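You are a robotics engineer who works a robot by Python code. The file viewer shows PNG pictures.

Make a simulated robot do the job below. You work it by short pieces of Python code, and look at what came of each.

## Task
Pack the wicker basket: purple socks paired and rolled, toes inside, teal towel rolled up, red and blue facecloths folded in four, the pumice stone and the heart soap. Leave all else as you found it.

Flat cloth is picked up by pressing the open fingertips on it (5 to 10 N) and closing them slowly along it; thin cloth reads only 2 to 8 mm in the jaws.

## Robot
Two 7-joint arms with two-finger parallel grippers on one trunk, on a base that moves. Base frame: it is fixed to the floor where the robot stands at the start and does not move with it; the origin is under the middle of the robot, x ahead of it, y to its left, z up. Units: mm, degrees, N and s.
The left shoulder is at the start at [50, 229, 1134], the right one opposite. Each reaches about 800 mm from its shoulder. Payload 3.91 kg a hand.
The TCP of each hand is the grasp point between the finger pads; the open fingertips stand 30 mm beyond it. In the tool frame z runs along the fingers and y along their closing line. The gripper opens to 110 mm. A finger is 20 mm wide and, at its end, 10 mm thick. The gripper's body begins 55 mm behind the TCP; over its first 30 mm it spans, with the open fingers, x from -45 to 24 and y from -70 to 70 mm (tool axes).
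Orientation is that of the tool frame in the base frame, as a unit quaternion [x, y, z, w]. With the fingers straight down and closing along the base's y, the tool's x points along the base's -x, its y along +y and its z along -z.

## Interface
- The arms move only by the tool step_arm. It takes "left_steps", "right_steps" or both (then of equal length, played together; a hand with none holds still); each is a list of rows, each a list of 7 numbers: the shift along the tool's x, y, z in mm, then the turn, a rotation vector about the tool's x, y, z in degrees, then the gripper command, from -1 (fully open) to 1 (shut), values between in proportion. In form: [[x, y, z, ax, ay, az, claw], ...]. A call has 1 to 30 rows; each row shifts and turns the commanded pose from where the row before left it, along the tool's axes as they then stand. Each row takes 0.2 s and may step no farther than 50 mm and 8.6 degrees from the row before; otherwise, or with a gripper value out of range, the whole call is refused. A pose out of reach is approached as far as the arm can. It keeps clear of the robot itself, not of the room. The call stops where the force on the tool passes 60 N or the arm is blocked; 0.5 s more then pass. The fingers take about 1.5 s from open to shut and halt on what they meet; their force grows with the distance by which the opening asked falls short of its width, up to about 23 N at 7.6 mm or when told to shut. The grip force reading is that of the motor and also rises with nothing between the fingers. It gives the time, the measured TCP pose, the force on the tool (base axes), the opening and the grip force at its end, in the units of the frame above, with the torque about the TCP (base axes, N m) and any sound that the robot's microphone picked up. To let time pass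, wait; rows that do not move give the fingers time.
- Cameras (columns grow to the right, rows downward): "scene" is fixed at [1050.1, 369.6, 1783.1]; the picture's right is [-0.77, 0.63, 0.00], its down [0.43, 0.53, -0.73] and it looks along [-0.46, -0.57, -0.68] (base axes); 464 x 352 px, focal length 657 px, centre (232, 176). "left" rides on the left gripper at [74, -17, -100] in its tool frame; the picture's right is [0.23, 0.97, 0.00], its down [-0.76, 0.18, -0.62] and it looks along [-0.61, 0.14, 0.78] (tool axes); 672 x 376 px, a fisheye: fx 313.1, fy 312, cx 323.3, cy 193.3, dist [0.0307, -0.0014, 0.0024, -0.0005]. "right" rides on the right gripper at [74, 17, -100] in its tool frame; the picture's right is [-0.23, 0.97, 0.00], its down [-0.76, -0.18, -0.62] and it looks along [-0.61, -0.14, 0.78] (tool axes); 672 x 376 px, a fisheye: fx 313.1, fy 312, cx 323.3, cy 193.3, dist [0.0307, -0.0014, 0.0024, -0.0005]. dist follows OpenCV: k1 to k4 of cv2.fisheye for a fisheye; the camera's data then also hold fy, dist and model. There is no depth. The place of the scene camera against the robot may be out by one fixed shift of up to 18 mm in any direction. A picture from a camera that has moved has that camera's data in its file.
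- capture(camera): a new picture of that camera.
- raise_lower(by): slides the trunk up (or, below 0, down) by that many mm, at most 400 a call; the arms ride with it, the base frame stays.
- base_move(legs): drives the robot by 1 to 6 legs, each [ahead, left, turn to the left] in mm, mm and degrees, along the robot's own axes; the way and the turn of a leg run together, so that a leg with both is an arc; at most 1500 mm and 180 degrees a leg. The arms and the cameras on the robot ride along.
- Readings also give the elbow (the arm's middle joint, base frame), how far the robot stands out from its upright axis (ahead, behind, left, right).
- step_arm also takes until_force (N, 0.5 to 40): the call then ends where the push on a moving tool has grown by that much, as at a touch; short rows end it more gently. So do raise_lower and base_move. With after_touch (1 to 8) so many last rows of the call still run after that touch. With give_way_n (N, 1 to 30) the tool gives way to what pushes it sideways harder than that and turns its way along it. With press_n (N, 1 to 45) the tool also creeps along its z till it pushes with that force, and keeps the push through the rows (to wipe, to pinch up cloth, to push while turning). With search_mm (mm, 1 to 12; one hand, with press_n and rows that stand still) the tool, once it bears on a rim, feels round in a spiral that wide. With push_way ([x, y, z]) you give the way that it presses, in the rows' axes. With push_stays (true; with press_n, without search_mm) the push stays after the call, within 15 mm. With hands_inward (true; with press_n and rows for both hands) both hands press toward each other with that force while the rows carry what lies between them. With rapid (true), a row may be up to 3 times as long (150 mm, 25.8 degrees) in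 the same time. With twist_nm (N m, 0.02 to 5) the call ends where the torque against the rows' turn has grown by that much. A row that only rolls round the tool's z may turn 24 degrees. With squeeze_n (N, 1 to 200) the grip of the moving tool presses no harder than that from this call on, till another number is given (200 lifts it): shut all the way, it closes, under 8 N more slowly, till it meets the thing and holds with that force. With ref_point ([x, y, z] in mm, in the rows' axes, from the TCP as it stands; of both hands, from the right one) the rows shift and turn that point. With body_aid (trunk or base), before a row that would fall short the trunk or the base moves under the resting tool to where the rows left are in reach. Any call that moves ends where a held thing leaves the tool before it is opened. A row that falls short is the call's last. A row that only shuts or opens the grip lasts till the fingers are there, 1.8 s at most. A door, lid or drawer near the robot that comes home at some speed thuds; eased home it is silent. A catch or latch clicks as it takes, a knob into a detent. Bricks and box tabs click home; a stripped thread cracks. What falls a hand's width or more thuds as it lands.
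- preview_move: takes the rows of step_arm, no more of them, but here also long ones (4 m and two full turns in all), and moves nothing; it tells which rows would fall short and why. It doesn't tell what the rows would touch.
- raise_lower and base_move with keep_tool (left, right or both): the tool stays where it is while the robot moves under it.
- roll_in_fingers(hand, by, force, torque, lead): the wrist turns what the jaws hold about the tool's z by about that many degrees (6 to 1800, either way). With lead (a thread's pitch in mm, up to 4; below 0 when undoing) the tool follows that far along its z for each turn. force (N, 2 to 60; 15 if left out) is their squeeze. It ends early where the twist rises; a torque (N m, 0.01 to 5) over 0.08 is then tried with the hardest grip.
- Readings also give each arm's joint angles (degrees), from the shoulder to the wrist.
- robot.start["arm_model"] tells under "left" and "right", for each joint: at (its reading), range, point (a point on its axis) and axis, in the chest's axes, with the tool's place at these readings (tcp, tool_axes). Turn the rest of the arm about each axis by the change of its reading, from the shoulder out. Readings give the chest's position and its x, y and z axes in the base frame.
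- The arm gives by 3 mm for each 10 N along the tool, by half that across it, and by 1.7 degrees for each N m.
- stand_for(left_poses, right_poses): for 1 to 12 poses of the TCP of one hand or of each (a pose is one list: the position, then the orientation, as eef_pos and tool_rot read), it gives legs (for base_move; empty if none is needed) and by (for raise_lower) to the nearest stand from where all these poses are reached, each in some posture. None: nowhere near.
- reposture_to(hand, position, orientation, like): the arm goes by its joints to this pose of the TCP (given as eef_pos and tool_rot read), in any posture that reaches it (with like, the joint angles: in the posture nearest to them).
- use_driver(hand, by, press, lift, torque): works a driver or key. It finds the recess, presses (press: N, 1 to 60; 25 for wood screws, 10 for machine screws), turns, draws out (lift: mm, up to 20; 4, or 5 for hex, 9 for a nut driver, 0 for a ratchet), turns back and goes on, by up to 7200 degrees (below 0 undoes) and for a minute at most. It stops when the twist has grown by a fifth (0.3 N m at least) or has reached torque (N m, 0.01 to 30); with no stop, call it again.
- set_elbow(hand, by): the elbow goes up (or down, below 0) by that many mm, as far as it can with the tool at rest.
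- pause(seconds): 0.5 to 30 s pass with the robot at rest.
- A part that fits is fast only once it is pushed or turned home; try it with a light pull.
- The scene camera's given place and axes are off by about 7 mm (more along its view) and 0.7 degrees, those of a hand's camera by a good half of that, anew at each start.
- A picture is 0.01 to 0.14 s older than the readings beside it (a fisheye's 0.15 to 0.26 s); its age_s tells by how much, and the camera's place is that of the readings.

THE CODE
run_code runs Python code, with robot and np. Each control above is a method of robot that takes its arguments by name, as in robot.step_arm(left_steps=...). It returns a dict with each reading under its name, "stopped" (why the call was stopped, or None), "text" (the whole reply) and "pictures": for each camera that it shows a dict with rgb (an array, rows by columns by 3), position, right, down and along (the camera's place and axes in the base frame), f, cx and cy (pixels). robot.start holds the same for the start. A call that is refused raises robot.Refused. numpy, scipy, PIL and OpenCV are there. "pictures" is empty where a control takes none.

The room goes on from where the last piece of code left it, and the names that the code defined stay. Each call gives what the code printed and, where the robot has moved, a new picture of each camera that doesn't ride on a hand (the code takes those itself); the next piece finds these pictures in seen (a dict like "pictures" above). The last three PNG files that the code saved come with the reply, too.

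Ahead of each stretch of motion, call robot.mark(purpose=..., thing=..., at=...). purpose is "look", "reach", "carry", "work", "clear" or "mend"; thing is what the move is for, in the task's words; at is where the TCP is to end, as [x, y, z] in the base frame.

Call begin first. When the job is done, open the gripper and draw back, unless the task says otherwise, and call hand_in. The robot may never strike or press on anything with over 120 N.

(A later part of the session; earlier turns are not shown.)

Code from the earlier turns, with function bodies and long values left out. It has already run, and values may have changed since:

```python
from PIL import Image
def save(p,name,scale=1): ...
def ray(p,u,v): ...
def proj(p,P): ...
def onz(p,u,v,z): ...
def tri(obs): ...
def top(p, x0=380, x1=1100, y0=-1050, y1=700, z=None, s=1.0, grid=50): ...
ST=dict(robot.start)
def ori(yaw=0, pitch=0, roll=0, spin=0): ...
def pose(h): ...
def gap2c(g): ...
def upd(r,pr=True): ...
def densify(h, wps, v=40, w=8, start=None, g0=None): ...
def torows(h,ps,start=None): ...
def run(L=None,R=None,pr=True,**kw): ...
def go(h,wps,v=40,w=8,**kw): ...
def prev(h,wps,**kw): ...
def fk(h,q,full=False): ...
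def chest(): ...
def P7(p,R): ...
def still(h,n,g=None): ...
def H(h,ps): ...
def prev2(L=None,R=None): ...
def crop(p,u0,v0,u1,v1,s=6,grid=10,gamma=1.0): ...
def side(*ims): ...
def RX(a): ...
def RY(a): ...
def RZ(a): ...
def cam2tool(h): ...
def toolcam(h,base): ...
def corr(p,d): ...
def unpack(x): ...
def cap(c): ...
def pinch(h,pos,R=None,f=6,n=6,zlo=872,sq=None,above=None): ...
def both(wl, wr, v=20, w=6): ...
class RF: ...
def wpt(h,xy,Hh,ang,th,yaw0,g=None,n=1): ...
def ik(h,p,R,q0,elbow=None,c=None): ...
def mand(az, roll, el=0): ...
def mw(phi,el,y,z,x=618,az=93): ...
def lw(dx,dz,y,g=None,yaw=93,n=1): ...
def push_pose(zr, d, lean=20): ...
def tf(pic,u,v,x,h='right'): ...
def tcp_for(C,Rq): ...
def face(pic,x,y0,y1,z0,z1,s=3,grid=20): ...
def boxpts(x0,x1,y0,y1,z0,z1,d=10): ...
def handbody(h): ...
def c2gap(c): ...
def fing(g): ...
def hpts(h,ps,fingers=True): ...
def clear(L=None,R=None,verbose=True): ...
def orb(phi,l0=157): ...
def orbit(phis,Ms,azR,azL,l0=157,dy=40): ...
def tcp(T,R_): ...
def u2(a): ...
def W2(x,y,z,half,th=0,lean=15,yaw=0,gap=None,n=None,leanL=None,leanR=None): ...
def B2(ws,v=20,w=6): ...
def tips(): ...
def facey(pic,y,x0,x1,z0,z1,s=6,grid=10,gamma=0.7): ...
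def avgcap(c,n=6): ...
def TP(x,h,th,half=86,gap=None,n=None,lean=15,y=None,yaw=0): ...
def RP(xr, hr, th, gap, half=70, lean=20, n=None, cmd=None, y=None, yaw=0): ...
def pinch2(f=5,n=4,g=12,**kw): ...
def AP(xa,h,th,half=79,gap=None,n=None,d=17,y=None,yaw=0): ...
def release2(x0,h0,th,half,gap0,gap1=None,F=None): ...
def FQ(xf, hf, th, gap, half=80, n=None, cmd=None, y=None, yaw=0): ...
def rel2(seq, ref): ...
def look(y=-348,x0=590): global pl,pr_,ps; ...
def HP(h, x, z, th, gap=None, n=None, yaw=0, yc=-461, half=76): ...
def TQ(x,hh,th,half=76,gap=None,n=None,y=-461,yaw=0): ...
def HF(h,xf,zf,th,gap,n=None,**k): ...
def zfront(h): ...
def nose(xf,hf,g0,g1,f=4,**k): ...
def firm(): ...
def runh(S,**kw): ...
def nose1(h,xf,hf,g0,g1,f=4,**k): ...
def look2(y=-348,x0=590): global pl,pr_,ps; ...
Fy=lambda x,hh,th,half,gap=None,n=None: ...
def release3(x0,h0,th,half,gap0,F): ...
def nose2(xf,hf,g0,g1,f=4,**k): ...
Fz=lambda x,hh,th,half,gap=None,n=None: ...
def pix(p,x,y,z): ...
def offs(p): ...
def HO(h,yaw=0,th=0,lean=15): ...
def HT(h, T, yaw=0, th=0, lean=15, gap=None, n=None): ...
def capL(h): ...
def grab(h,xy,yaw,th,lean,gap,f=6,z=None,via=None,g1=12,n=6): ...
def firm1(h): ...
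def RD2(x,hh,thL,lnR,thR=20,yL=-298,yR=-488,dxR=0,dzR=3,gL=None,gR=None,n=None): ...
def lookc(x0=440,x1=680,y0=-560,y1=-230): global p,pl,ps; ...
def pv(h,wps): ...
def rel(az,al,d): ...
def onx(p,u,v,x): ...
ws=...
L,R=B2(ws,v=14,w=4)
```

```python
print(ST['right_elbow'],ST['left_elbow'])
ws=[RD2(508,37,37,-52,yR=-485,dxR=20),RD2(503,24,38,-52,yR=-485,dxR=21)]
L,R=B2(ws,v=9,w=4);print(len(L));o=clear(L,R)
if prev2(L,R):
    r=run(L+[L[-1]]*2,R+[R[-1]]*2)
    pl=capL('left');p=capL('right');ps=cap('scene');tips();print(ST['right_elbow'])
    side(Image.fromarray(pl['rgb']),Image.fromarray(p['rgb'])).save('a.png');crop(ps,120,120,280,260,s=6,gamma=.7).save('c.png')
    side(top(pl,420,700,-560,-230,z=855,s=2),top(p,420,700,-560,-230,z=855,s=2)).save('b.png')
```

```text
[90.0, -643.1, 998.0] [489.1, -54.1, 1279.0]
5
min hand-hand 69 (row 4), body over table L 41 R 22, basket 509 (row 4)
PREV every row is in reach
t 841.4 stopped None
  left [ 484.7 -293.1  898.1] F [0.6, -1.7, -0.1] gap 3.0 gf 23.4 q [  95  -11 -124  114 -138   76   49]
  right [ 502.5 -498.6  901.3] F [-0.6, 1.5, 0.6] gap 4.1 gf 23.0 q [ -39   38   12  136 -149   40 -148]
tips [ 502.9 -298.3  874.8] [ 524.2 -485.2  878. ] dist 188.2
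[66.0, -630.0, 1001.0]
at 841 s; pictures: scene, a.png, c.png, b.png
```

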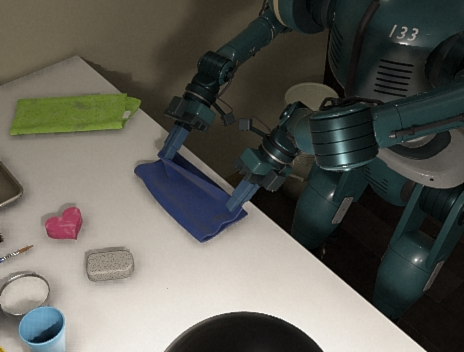

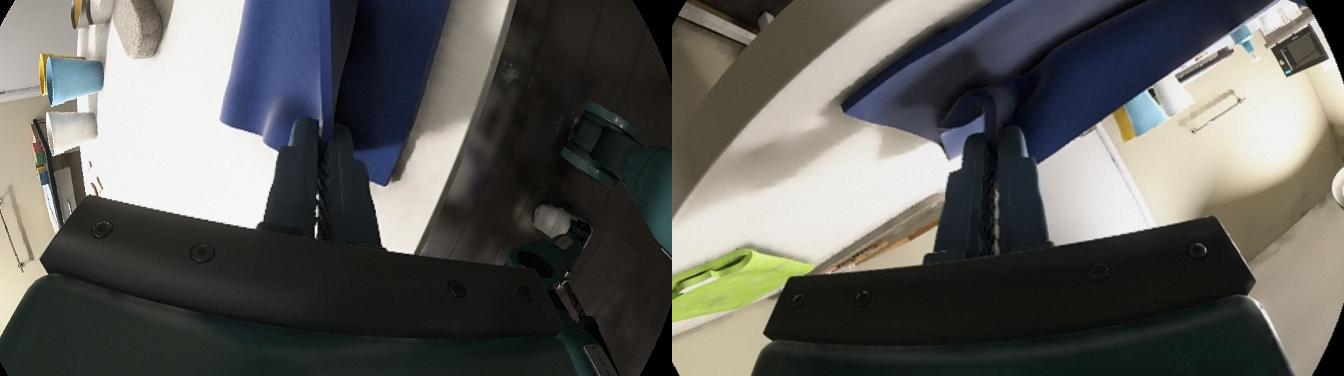

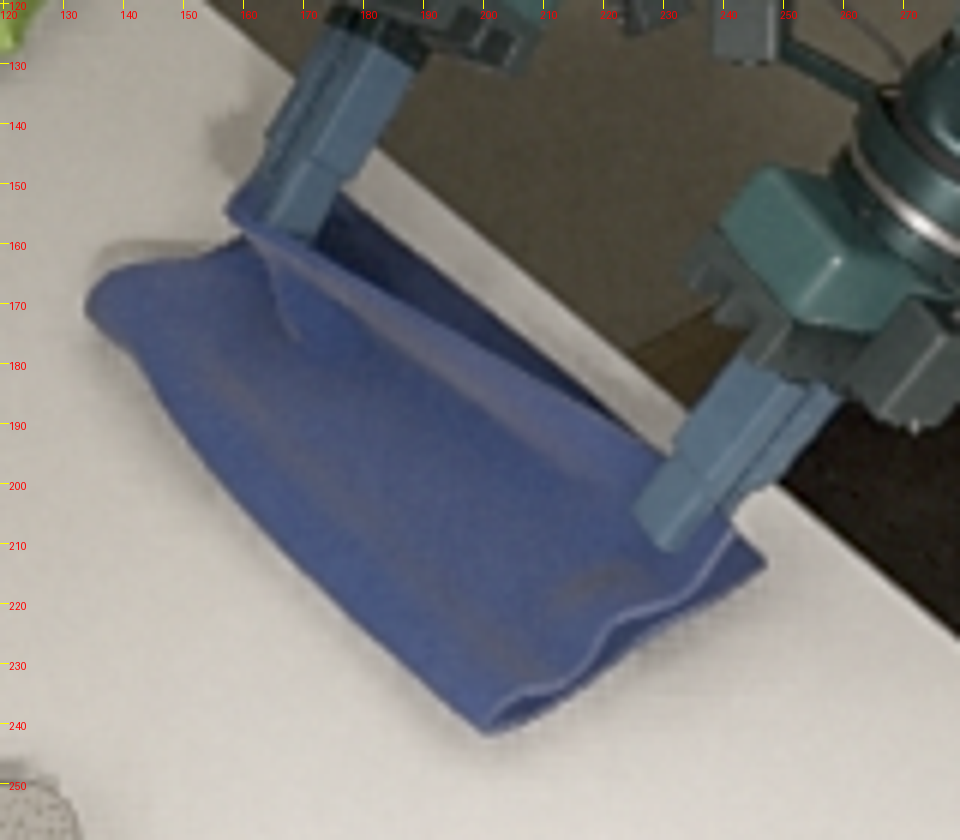

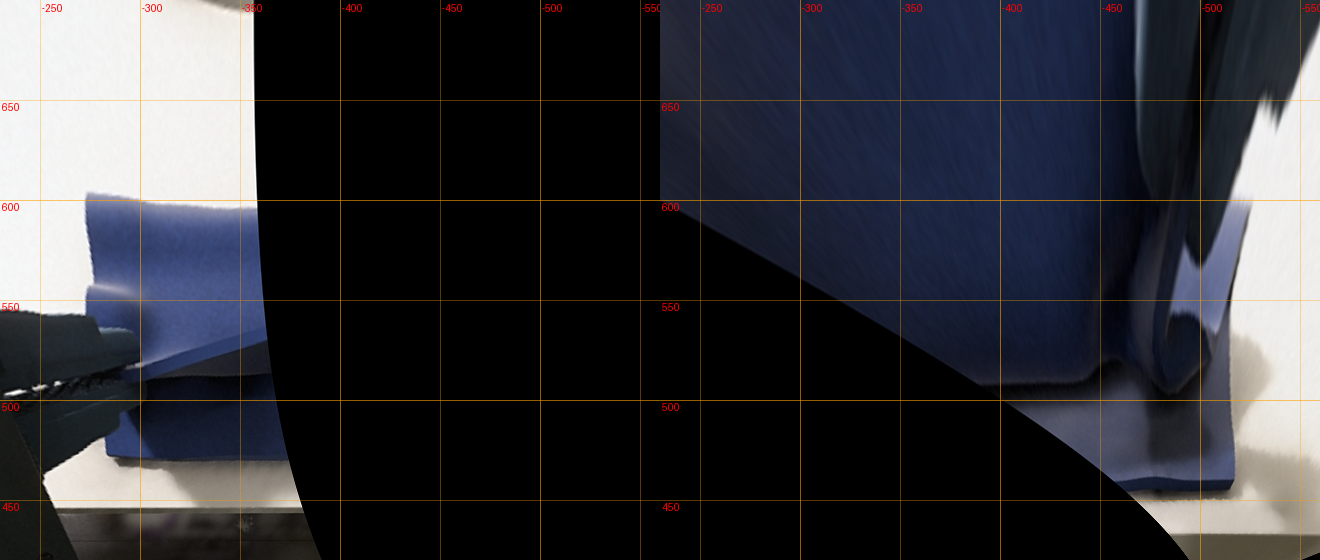

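```python
ws=[RD2(501,25,38,-52,yR=-485,dxR=20,gL=18,gR=22,n=3),RD2(478,42,38,-46,yR=-487,dxR=14,gL=24,gR=28),RD2(462,75,28,-30,yR=-500,dxR=14,gL=28,gR=32)]
L,R=B2(ws,v=12,w=5);print(len(L));o=clear(L,R)
if prev2(L,R):
    robot.mark(purpose='clear',thing='blue facecloth',at=[float(v) for v in L[-1][0]])
    r=run(L+[L[-1]]*2,R+[R[-1]]*2)
    pl=capL('left');p=capL('right');ps=cap('scene');tips();print(ST['right_elbow'])
    side(Image.fromarray(pl['rgb']),Image.fromarray(p['rgb'])).save('a.png');crop(ps,120,120,280,260,s=6,gamma=.7).save('c.png')
    side(top(pl,420,700,-560,-230,z=860,s=2),top(ps,420,700,-560,-230,z=860,s=2)).save('b.png')
```

```text
10
min hand-hand 68 (row 2), body over table L 41 R 22, basket 510 (row 2)
PREV every row is in reach
t 843.8 stopped None
  left [ 447.7 -293.3  952.7] F [0.0, 0.4, -0.4] gap 28.1 gf 0.1 q [ 100   -6 -112  121 -123   76   44]
  right [ 463.  -515.6  959.3] F [-0.3, -0.7, 0.1] gap 32.2 gf 0.1 q [ -48   58   36  143 -115   62 -145]
tips [ 461.7 -298.4  926.7] [ 475.9 -499.8  928.8] dist 201.8
[101.1, -705.0, 1085.0]
at 844 s; pictures: scene, a.png, c.png, b.png
```

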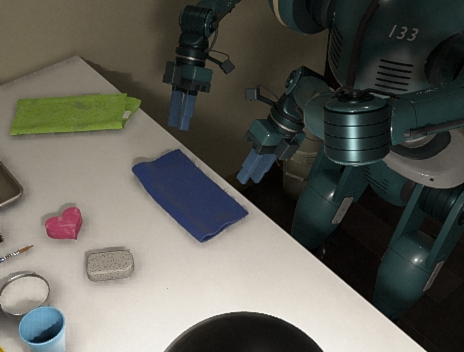

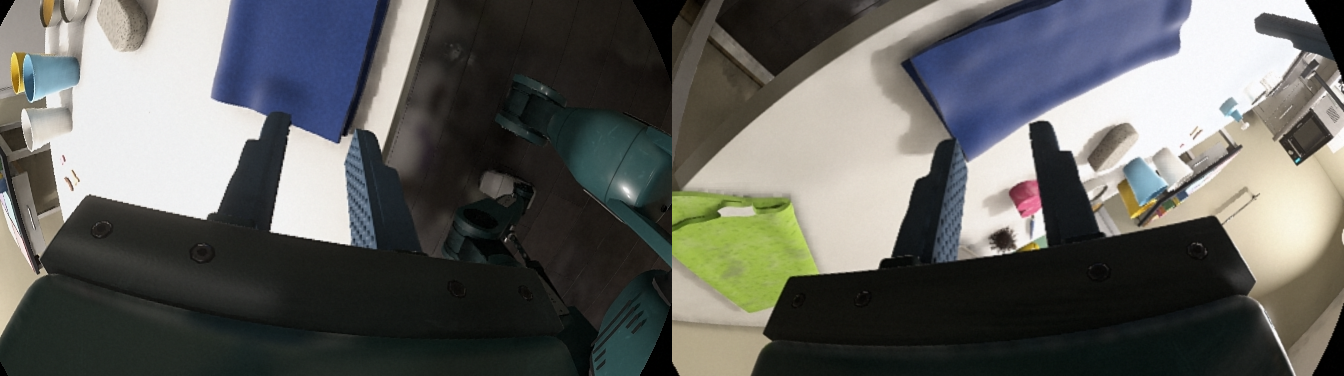

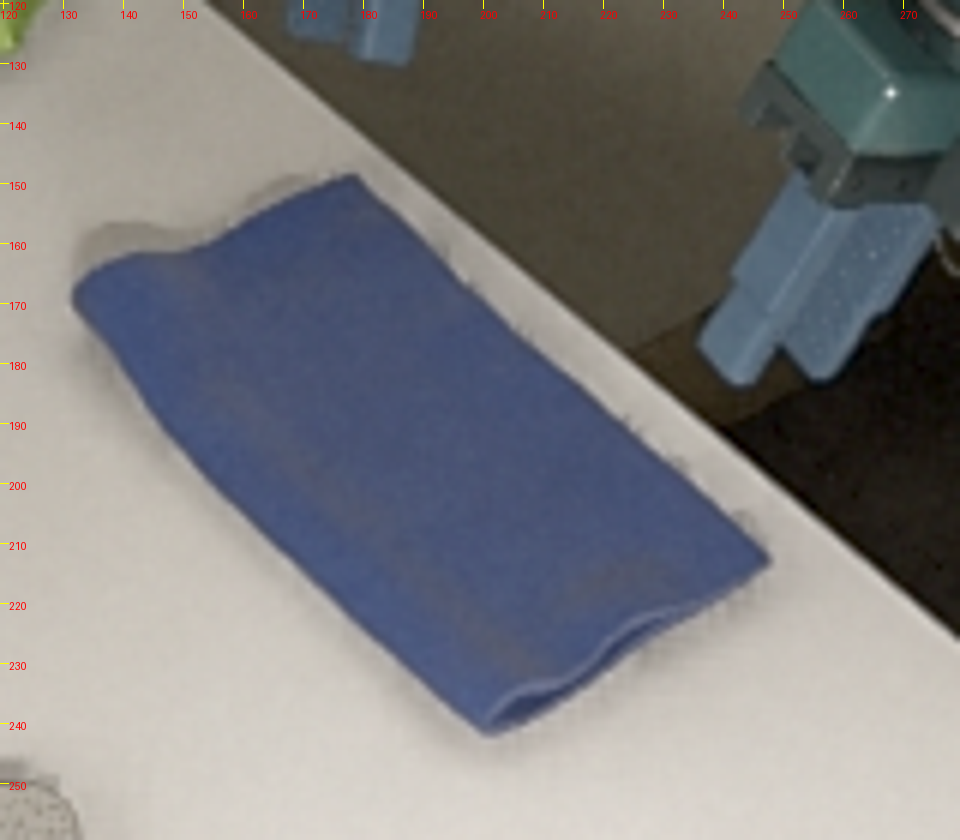

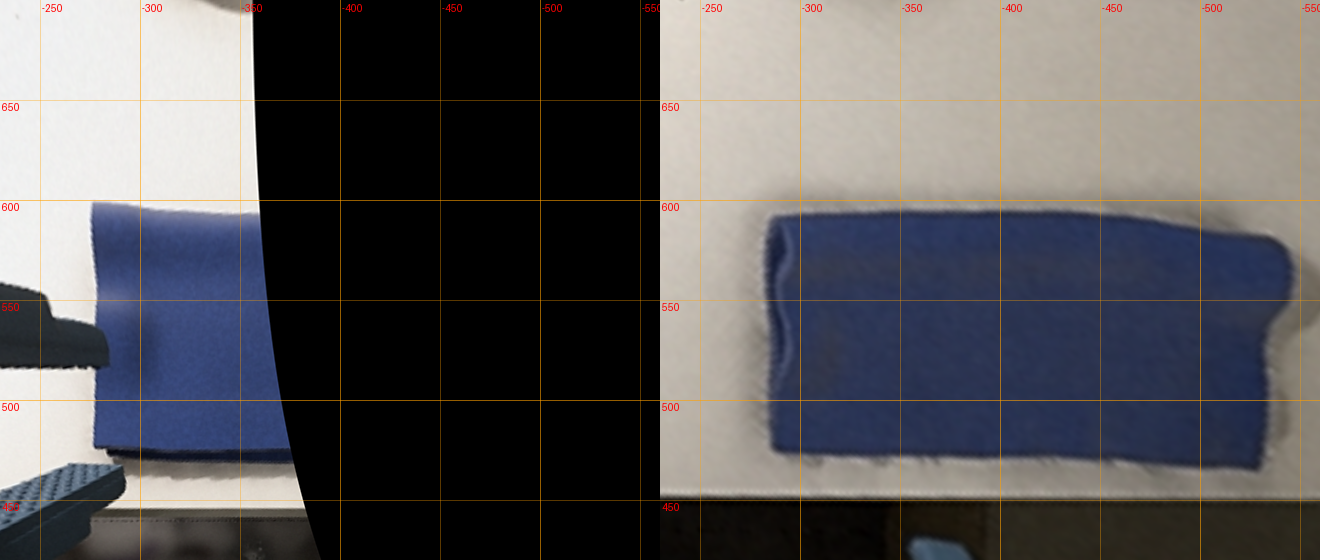

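```python
L=densify('left',[HT('left',(490,-315,930),-25,15,6,40),HT('left',(522,-365,920),-68,3,2,56),HT('left',(534,-400,897),-90,0,0,58)],v=16,w=6)
R=densify('right',[HT('right',(520,-560,965),85,10,-12,50),HT('right',(600,-640,1000),70,0,0,80)],v=20,w=6)
print(len(L),len(R));o=clear(L,R);print(o[:,0].round())
ok=prev2(L,R)
```

```text
17 12
min hand-hand 93 (row 0), body over table L 115 R 126, basket 509 (row 4)
[ 93.  96.  99. 104. 110. 118. 129. 136. 139. 146. 154. 165. 159. 150.
 141. 130. 117.]
PREV every row is in reach
at 844 s; pictures: scene
```

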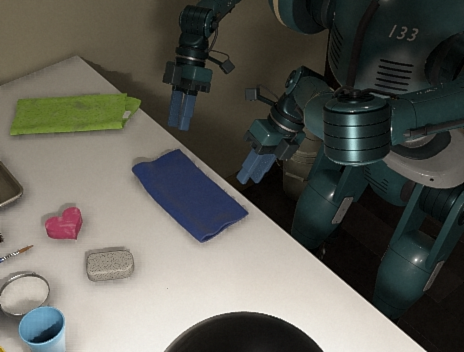

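```python
robot.mark(purpose='reach',thing='blue facecloth',at=[534,-400,888])
r=run(L,R)
pl=capL('left');p=capL('right');ps=cap('scene');tips();print(ST['right_elbow'])
side(Image.fromarray(pl['rgb']),Image.fromarray(p['rgb'])).save('a.png')
side(top(pl,420,700,-560,-230,z=860,s=2),top(p,420,850,-560,-230,z=860,s=2)).save('b.png')
```

```text
t 847.6 stopped None
  left [ 533.9 -399.5  926. ] F [0.0, 0.3, -0.4] gap 57.0 gf 0.0 q [  89  -23 -107   61  -82   75  -98]
  right [ 601.4 -647.4 1036.2] F [0.0, 0.2, 0.4] gap 80.3 gf 0.0 q [ -47  113   38   92  -75   78 -143]
tips [ 533.7 -399.4  896. ] [ 599.5 -640.4 1000.2] dist 270.7
[312.9, -715.0, 1280.1]
at 848 s; pictures: scene, a.png, b.png
```

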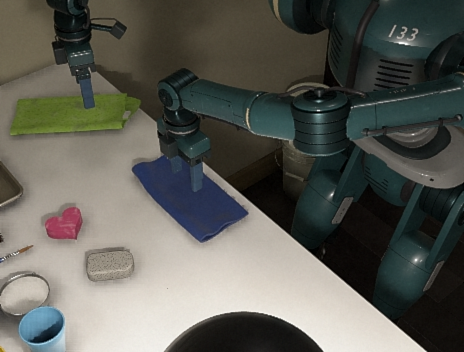

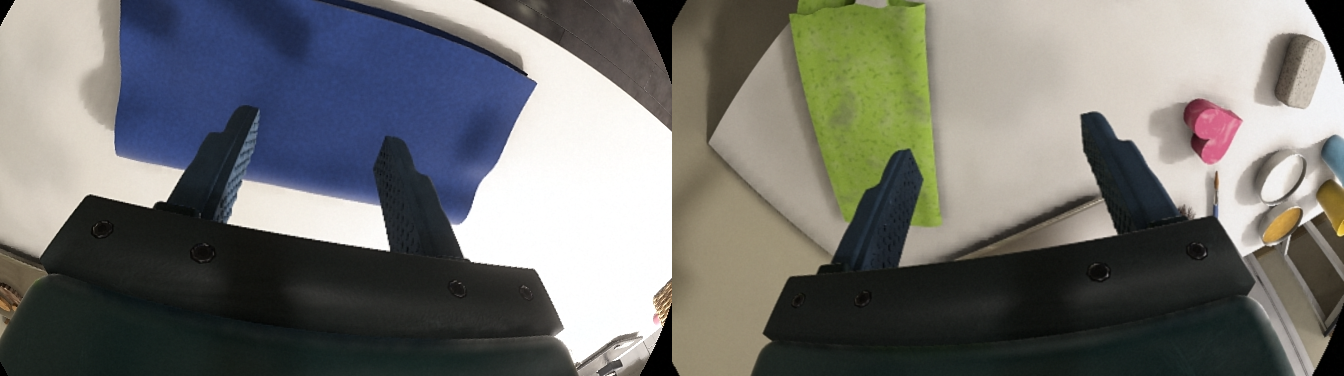

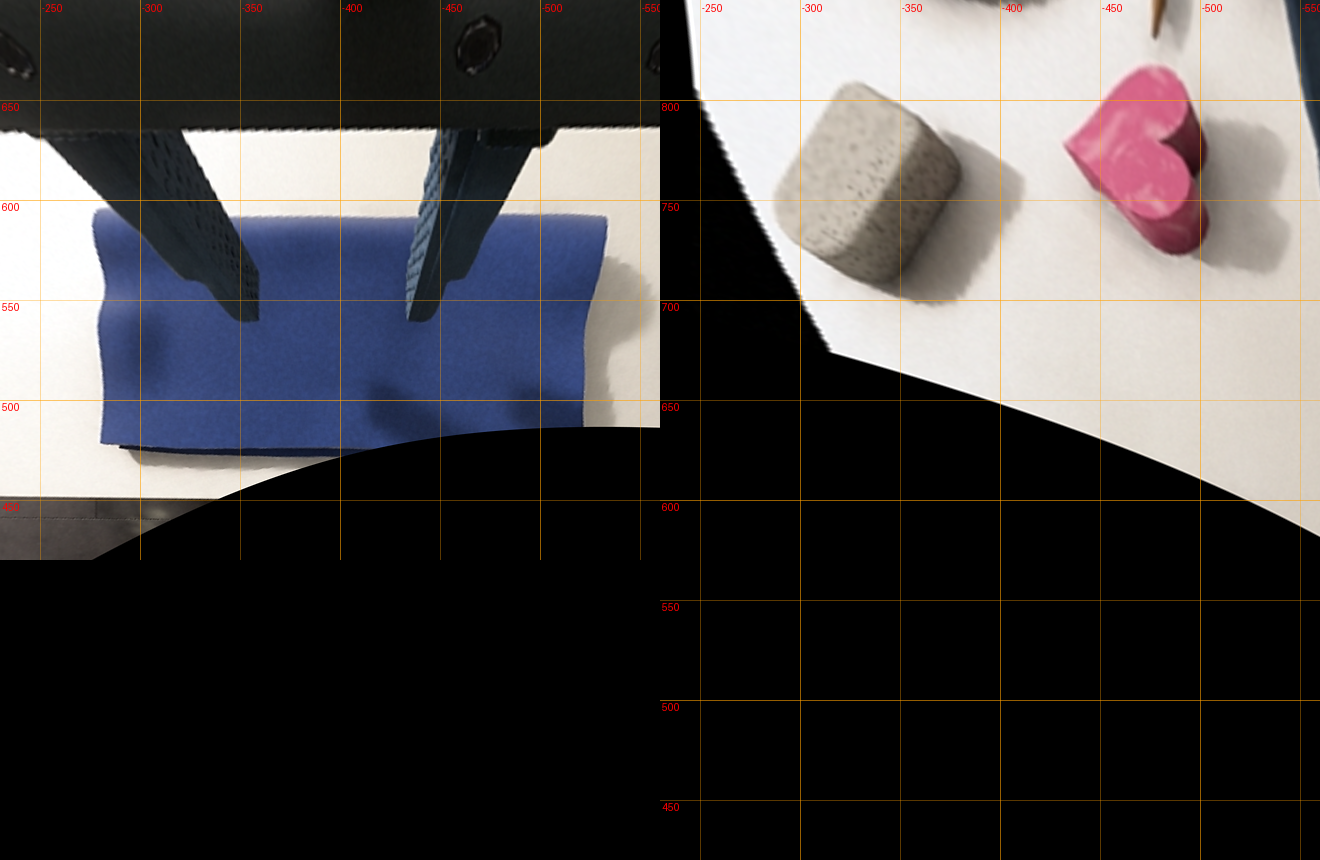

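```python
pR_obj=p
r=grab('left',(534,-402),-90,0,0,58,f=7,z=858,g1=20,n=8)
print(ST['left_finger_gap'],ST['left_grip_force'])
pl=capL('left');ps=cap('scene');tips()
Image.fromarray(pl['rgb']).resize((1344,752),Image.BICUBIC).save('a.png');crop(ps,120,120,280,260,s=6,gamma=.7).save('c.png')
```

```text
min hand-hand 120 (row 0), body over table L 92 R 234, basket 610 (row 0)
PREV every row is in reach
press [-0.3, 0.3, 4.1] [ 0.3  0.8 -1.3]
t 852.6 stopped None
  left [ 533.5 -401.8  886.7] F [-0.7, 0.4, 7.4] gap 9.9 gf 22.7 q [  81  -24 -106   58  -90   75  -98]
  right [ 601.  -647.1 1036.6] F [-0.2, 0.2, 0.0] gap 80.3 gf 0.1 q [ -47  113   38   92  -74   79 -143]
9.9 22.7
tips [ 533.6 -402.   856.7] [ 599.1 -640.1 1000.6] dist 285.9
at 853 s; pictures: scene, a.png, c.png
```

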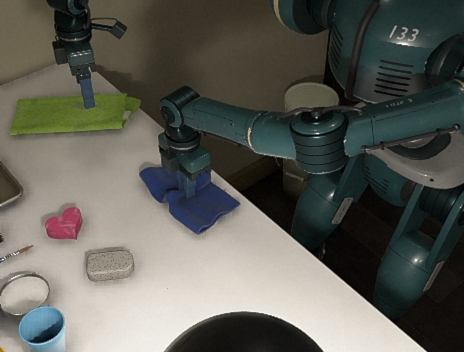

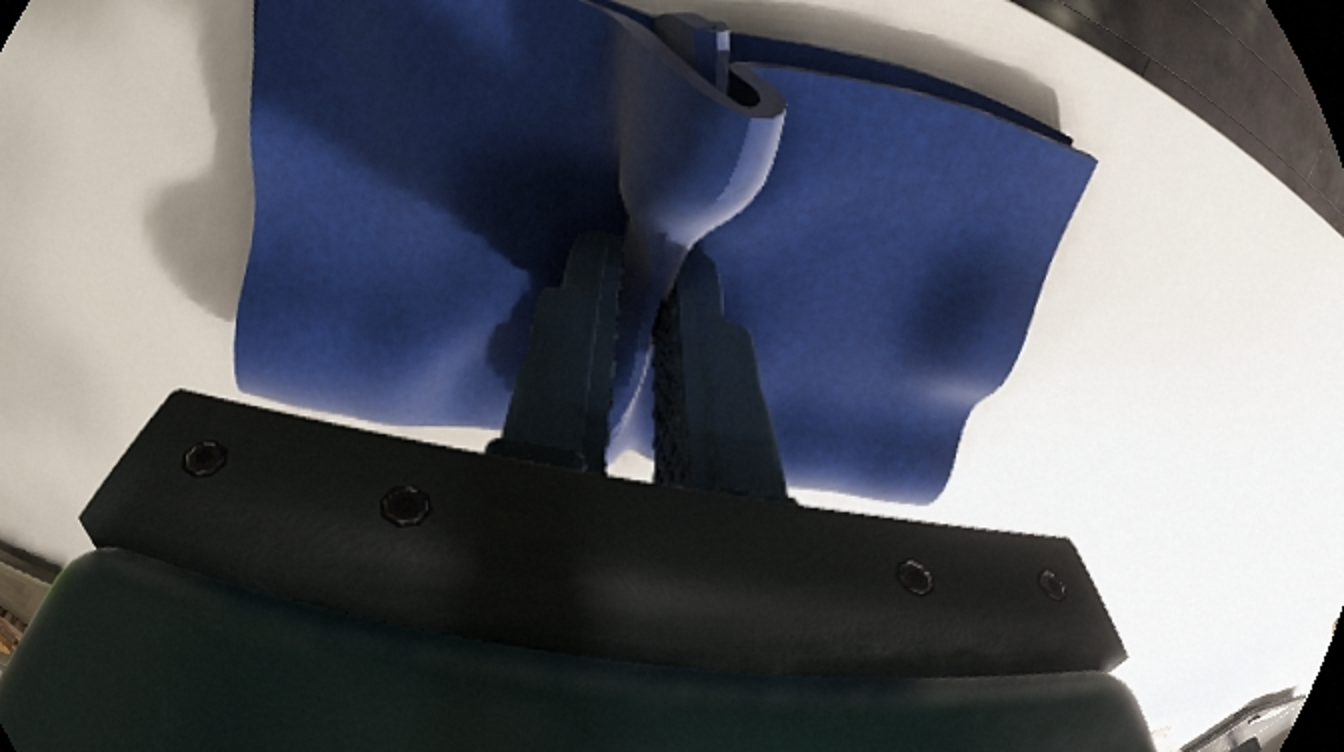

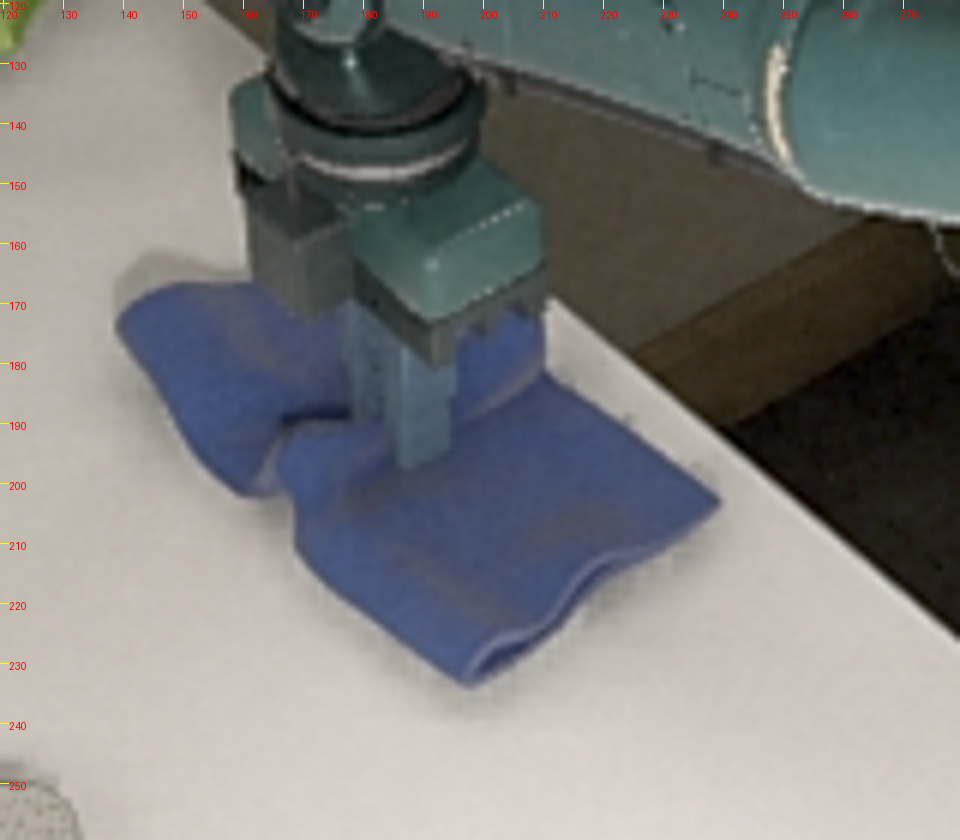

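```python
robot.mark(purpose='carry',thing='blue facecloth',at=[560,-340,1085])
L=densify('left',[HT('left',(534,-402,900),-90,0,0,None,4),HT('left',(536,-400,985),-90,0,0),HT('left',(560,-340,1055),-90,0,0)],v=16,w=6)
clear(L,None)
if prev2(L):
    r=run(L+[L[-1]]*2)
    pl=capL('left');p=capL('right');ps=cap('scene');tips()
    side(Image.fromarray(pl['rgb']),Image.fromarray(p['rgb'])).save('a.png');crop(ps,120,60,280,230,s=6,gamma=.7).save('c.png')
    PATH=[(690,1030,0),(672,1008,-15),(630,992,-28),(580,972,-32),(545,942,-32),(524,915,-30),(507,903,-30)]
    for bx,by in [(150,50),(175,50),(175,150),(175,250),(165,410)]:
        sh=np.array([150-bx,-207-by,0.])
        ok,t=pv('left',[HT('left',np.array([630,y,z])+sh,-90,th,0) for y,z,th in PATH]);print(bx,by,ok,'' if ok else t[:200])
```

```text
min hand-hand 98 (row 8), body over table L 101 R 234, basket 584 (row 15)
PREV every row is in reach
t 856.3 stopped None
  left [ 560.7 -340.7 1082. ] F [0.0, 0.2, -0.7] gap 9.4 gf 20.4 q [101 -10 -90  72 -79  92 -99]
  right [ 601.4 -647.5 1036.1] F [-0.3, 0.1, 0.0] gap 80.3 gf 0.0 q [ -47  113   38   92  -74   79 -143]
tips [ 560.8 -340.5 1052. ] [ 599.5 -640.5 1000.1] dist 307.0
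150 50 False left hand would fall short: row 17, 18, 19, 20 (row 17: joint 7 at its end (1 is at the shoulder); short by 27.0 mm and 0.0 degrees; another posture of the arm reaches the last pose; with body_aid the
175 50 False left hand would fall short: row 17, 18, 19, 20 (row 17: joint 7 at its end (1 is at the shoulder); short by 19.0 mm and 0.0 degrees; another posture of the arm reaches the last pose; with body_aid the
175 150 False left hand would fall short: row 17 (row 17: joint 7 at its end (1 is at the shoulder); short by 36.0 mm and 0.0 degrees; another posture of the arm reaches the last pose; with body_aid the robot looks
175 250 True 
165 410 True
at 857 s; pictures: scene, a.png, c.png
```

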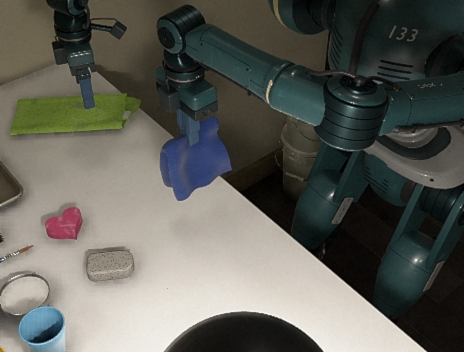

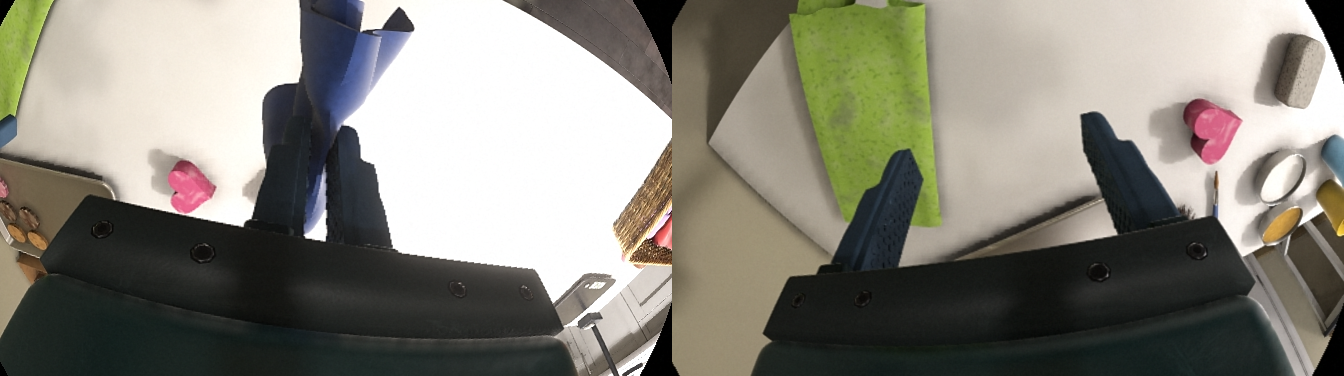

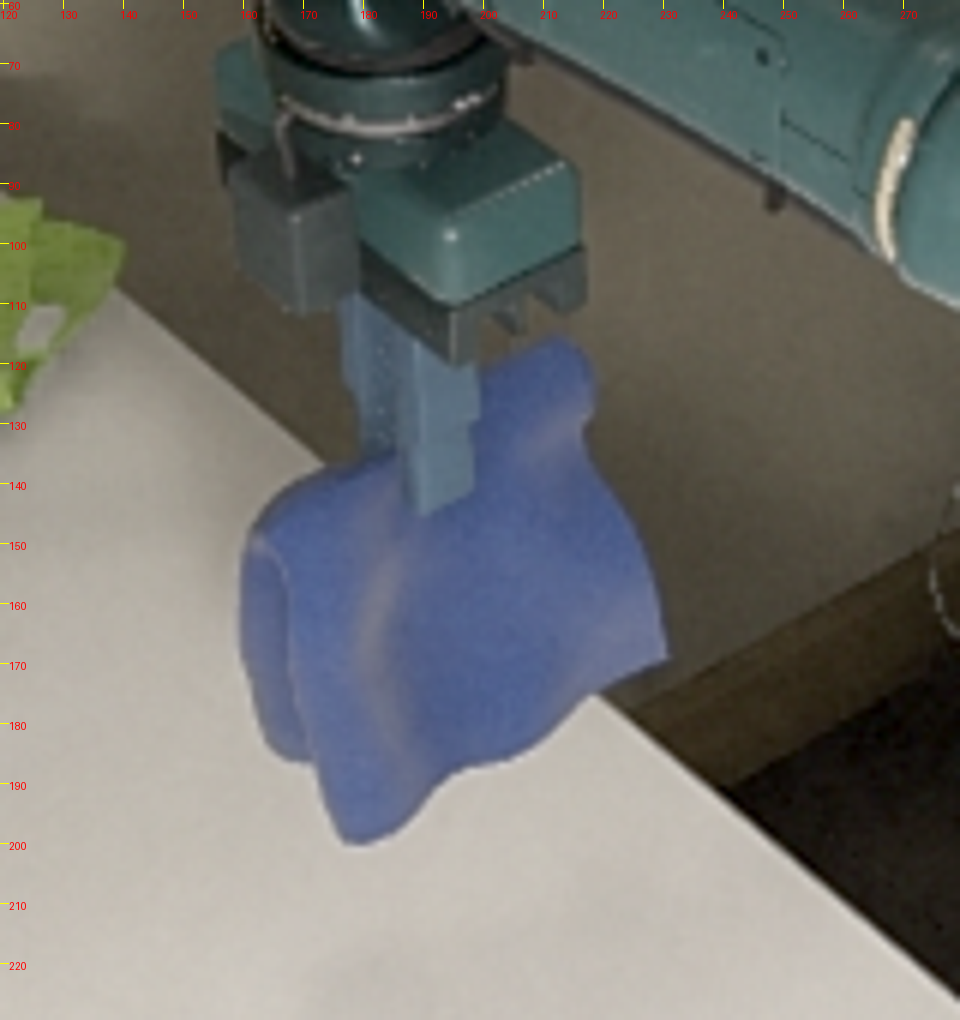

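```python
ims=[]
for z in (853,885):
    ims.append(side(top(ps,690,840,-530,-270,z=z,s=2.5,grid=20),top(p,690,840,-530,-270,z=z,s=2.5,grid=20)))
ims[0].save('a.png');ims[1].save('b.png')
side(crop(ps,35,195,145,290,s=6),crop(p,495,25,665,170,s=4)).save('c.png')
```

```text
at 857 s; pictures: a.png, b.png, c.png
```

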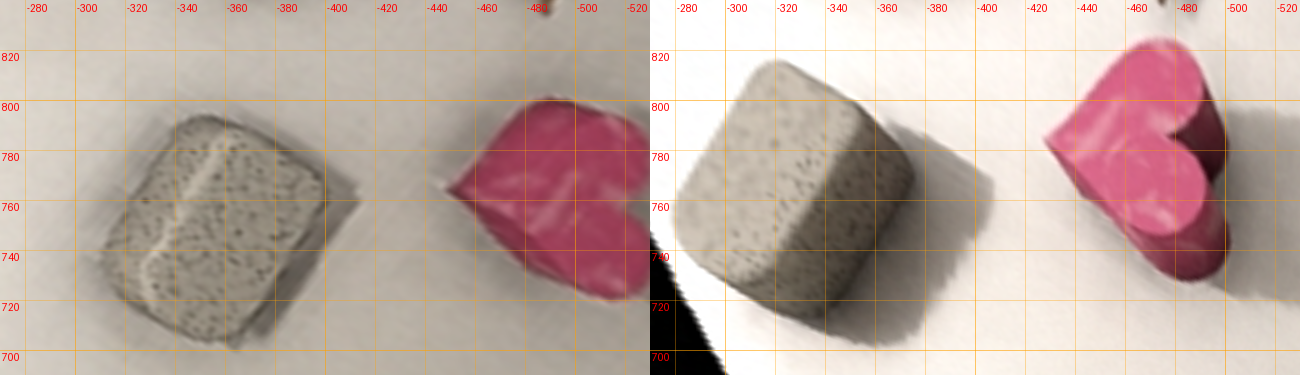

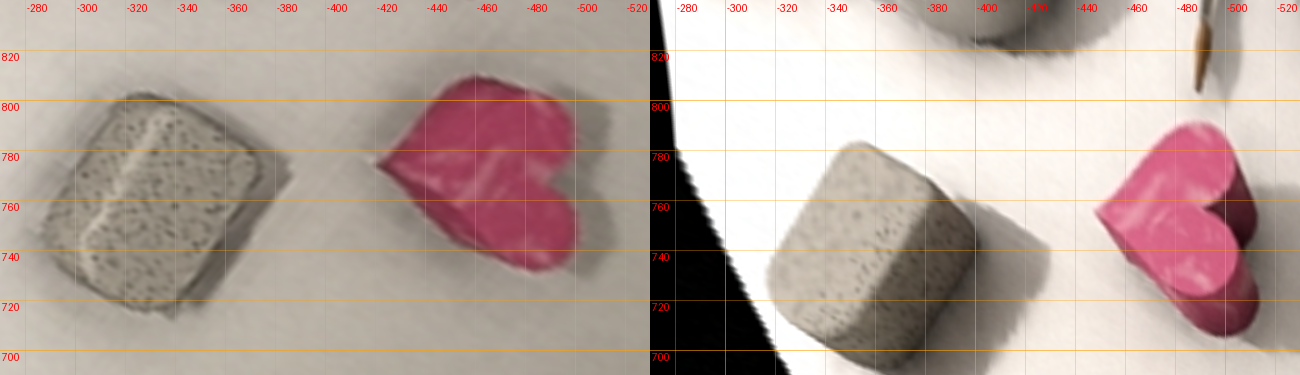

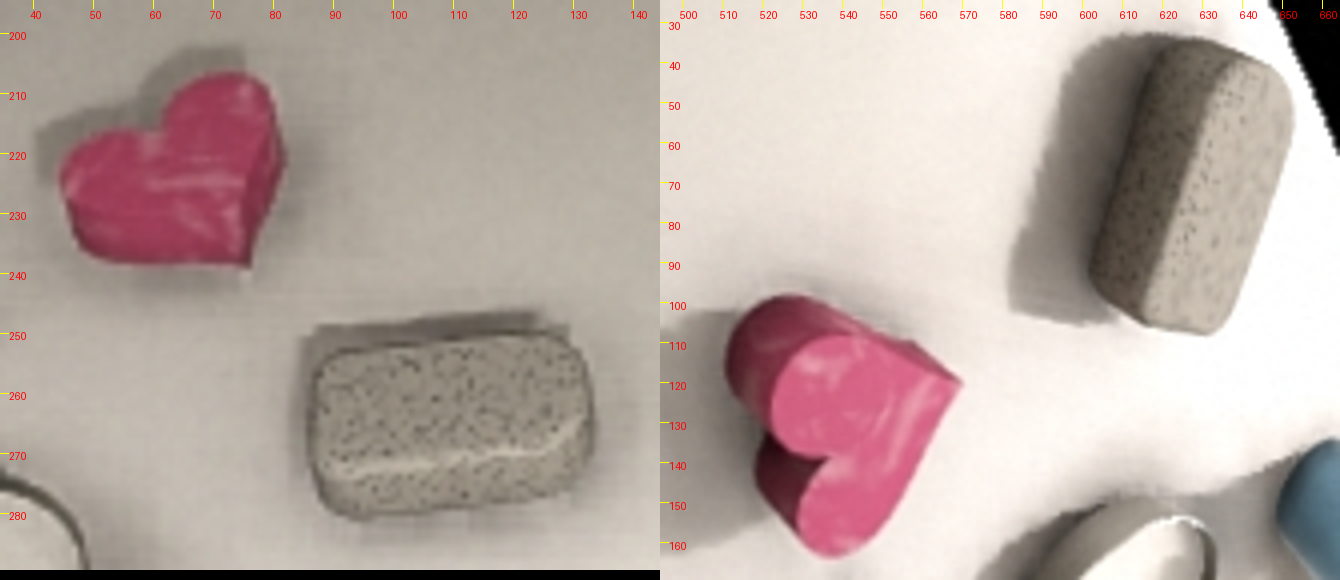

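```python
L=densify('left',[HT('left',(580,-220,1075),-90,0,0),HT('left',(610,100,1080),-90,0,0)],v=21,w=6)
R=densify('right',[HT('right',(650,-580,995),66,0,0,80,5),HT('right',(735,-400,955),60,0,0,78),HT('right',(753,-339,915),58,0,0,78)],v=19,w=6)
print(len(L),len(R));o=clear(L,R)
if o[:,0].min()>30 and prev2(L,R):
    robot.mark(purpose='reach',thing='pumice stone',at=[755,-346,894])
    r=run(L,R+[R[-1]])
    p=capL('right');ps=cap('scene');tips();print(ST['right_elbow'])
    Image.fromarray(p['rgb']).resize((1344,752),Image.BICUBIC).save('a.png')
    top(p,690,840,-530,-270,z=877,s=4,grid=20).save('b.png')
```

```text
22 20
min hand-hand 166 (row 0), body over table L 289 R 149, basket 219 (row 21)
PREV right hand would fall short: row 13, 14, 15, 16, 17, 18, 19, 20 (row 13: joint 1, 2 at its end (1 is at the shoulder); short by 11.0 mm and 0.0 degrees; another posture of the arm reaches the last pose; with body_aid the robot looks for a place from which the rows are in reach)
at 860 s; pictures: scene
```

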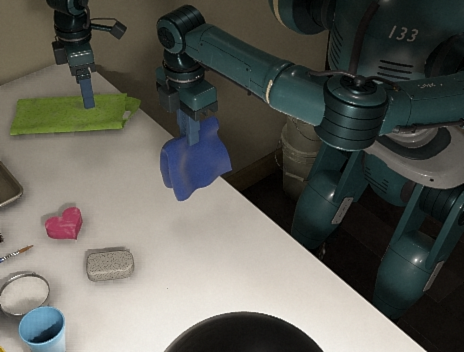

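```python
if prev2(L):
    robot.mark(purpose='carry',thing='blue facecloth',at=[610,100,1110])
    r=run(L)
    w=HT('right',(690,-440,1010),62,0,0)
    robot.mark(purpose='reach',thing='pumice stone',at=[755,-346,894])
    try:
        r=robot.reposture_to(hand='right',position=[float(v) for v in w[0]],orientation=[float(v) for v in w[1].as_quat()],like=[80,30,-75,60,-80,80,-100]);upd(r)
    except robot.Refused as e: print('refused',e)
    R=densify('right',[HT('right',(740,-360,945),59,0,0,78),HT('right',(753,-339,912),58,0,0,78)],v=19,w=6)
    o=clear(None,R)
    if prev2(None,R):
        r=run(None,R+[R[-1]])
    p=capL('right');ps=cap('scene');tips();print(ST['right_elbow'])
    Image.fromarray(p['rgb']).resize((1344,752),Image.BICUBIC).save('a.png')
    top(p,690,840,-530,-270,z=877,s=4,grid=20).save('b.png')
```

```text
PREV every row is in reach
t 867.6 stopped None
  left [ 610.1  100.  1107.8] F [0.0, 0.3, -0.6] gap 9.4 gf 20.5 q [ 102   58  -88   98  -82  102 -139]
  right [ 601.4 -647.4 1036.1] F [0.0, 0.1, -0.1] gap 80.3 gf 0.1 q [ -46  113   38   92  -74   79 -143]
t 873.8 stopped None
  left [ 610.    99.5 1108.1] F [0.0, 0.4, -0.5] gap 9.4 gf 21.2 q [ 102   58  -88   98  -82  101 -139]
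  right [ 691.6 -447.3 1046.7] F [0.3, 0.3, -0.2] gap 80.3 gf 0.1 q [ -59  148   45   81  -58   70 -119]
min hand-hand 297 (row 9), body over table L 312 R 146, basket 219 (row 0)
PREV right hand would fall short: row 2, 3, 4, 5, 6, 7, 8, 9, 10 (row 2: joint 1, 2 at its end (1 is at the shoulder); short by 10.0 mm and 0.0 degrees; another posture of the arm reaches the last pose; with body_aid the robot looks for a place from which the rows are in reach)
tips [ 610.    99.4 1078.1] [ 689.7 -440.3 1010.7] dist 549.6
[441.2, -588.0, 1327.1]
at 874 s; pictures: scene, a.png, b.png
```

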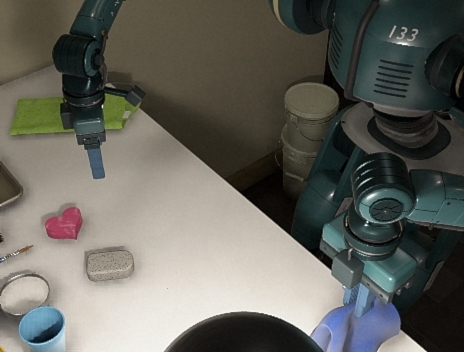

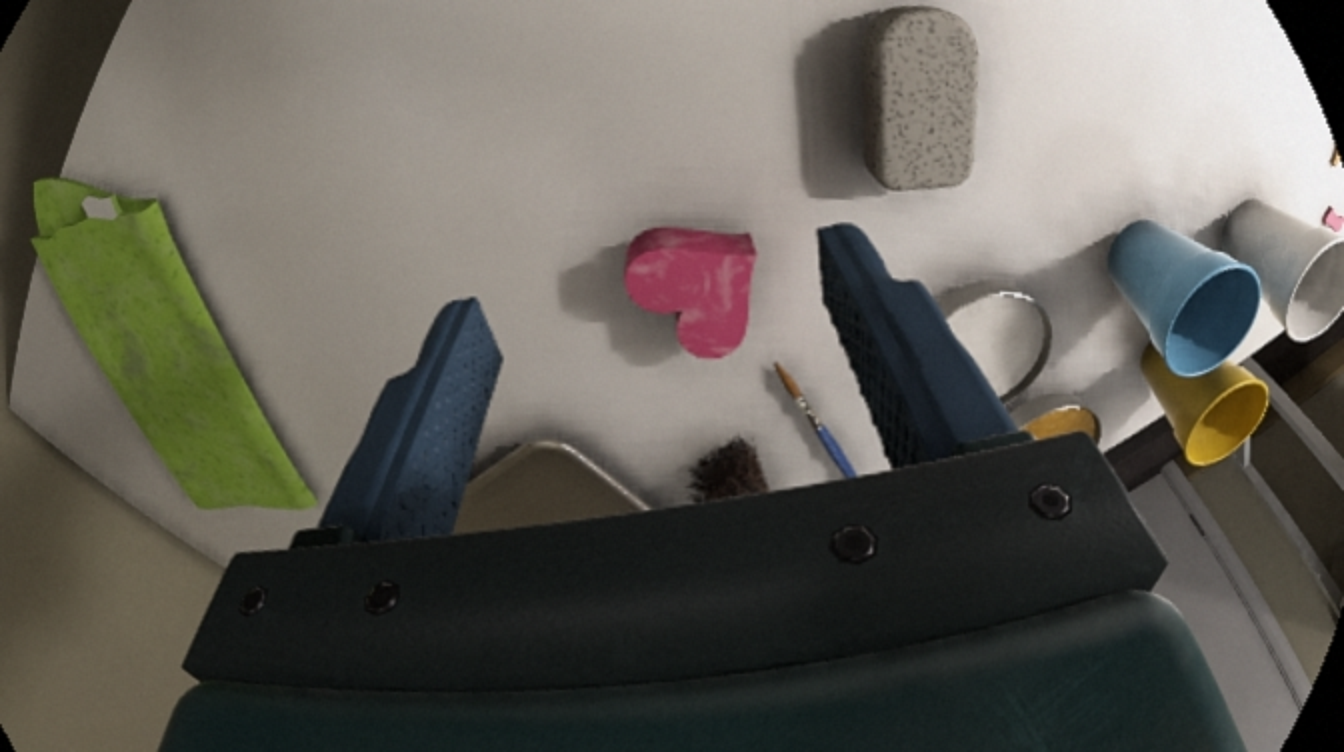

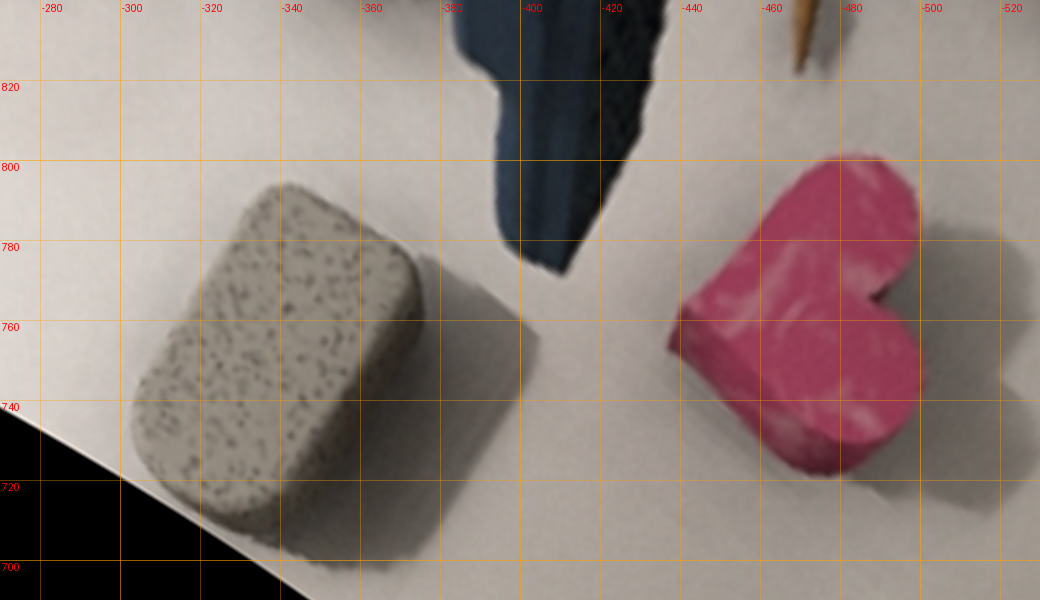

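```python
print(r['text'][:900])
am=robot.start['arm_model']['right'];print(am)
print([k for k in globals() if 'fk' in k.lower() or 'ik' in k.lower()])
print(ST['chest position'],ST['chest axes'])
```

```text
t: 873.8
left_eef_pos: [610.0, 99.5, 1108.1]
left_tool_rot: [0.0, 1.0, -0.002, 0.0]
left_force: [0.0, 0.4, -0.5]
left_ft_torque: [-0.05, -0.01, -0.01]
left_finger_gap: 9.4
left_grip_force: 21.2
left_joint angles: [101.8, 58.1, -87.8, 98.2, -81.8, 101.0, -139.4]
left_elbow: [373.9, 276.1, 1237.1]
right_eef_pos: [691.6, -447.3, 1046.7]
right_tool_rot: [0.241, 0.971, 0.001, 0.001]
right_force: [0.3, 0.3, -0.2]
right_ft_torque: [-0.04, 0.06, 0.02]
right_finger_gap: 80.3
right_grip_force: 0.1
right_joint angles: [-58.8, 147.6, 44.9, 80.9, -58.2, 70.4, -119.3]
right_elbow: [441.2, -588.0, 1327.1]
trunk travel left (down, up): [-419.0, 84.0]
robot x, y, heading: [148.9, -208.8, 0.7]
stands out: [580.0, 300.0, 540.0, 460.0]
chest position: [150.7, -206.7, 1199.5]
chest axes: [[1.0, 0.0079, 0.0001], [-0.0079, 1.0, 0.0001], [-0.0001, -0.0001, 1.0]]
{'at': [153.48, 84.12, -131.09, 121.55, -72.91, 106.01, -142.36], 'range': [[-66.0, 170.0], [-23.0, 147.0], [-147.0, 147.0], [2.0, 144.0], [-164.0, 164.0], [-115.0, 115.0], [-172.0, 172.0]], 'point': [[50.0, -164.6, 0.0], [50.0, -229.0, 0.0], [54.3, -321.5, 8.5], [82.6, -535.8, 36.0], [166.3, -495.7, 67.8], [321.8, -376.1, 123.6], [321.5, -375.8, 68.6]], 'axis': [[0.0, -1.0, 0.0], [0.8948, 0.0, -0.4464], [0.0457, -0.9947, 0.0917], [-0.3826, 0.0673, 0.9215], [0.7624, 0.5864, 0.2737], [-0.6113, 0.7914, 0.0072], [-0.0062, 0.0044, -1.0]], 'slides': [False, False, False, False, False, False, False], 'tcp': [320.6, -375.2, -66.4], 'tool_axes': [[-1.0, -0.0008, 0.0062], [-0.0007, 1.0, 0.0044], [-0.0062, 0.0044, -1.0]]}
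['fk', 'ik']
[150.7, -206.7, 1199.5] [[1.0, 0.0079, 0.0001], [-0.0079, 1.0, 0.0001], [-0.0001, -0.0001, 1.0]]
at 874 s; pictures: none, as the robot has not moved
```

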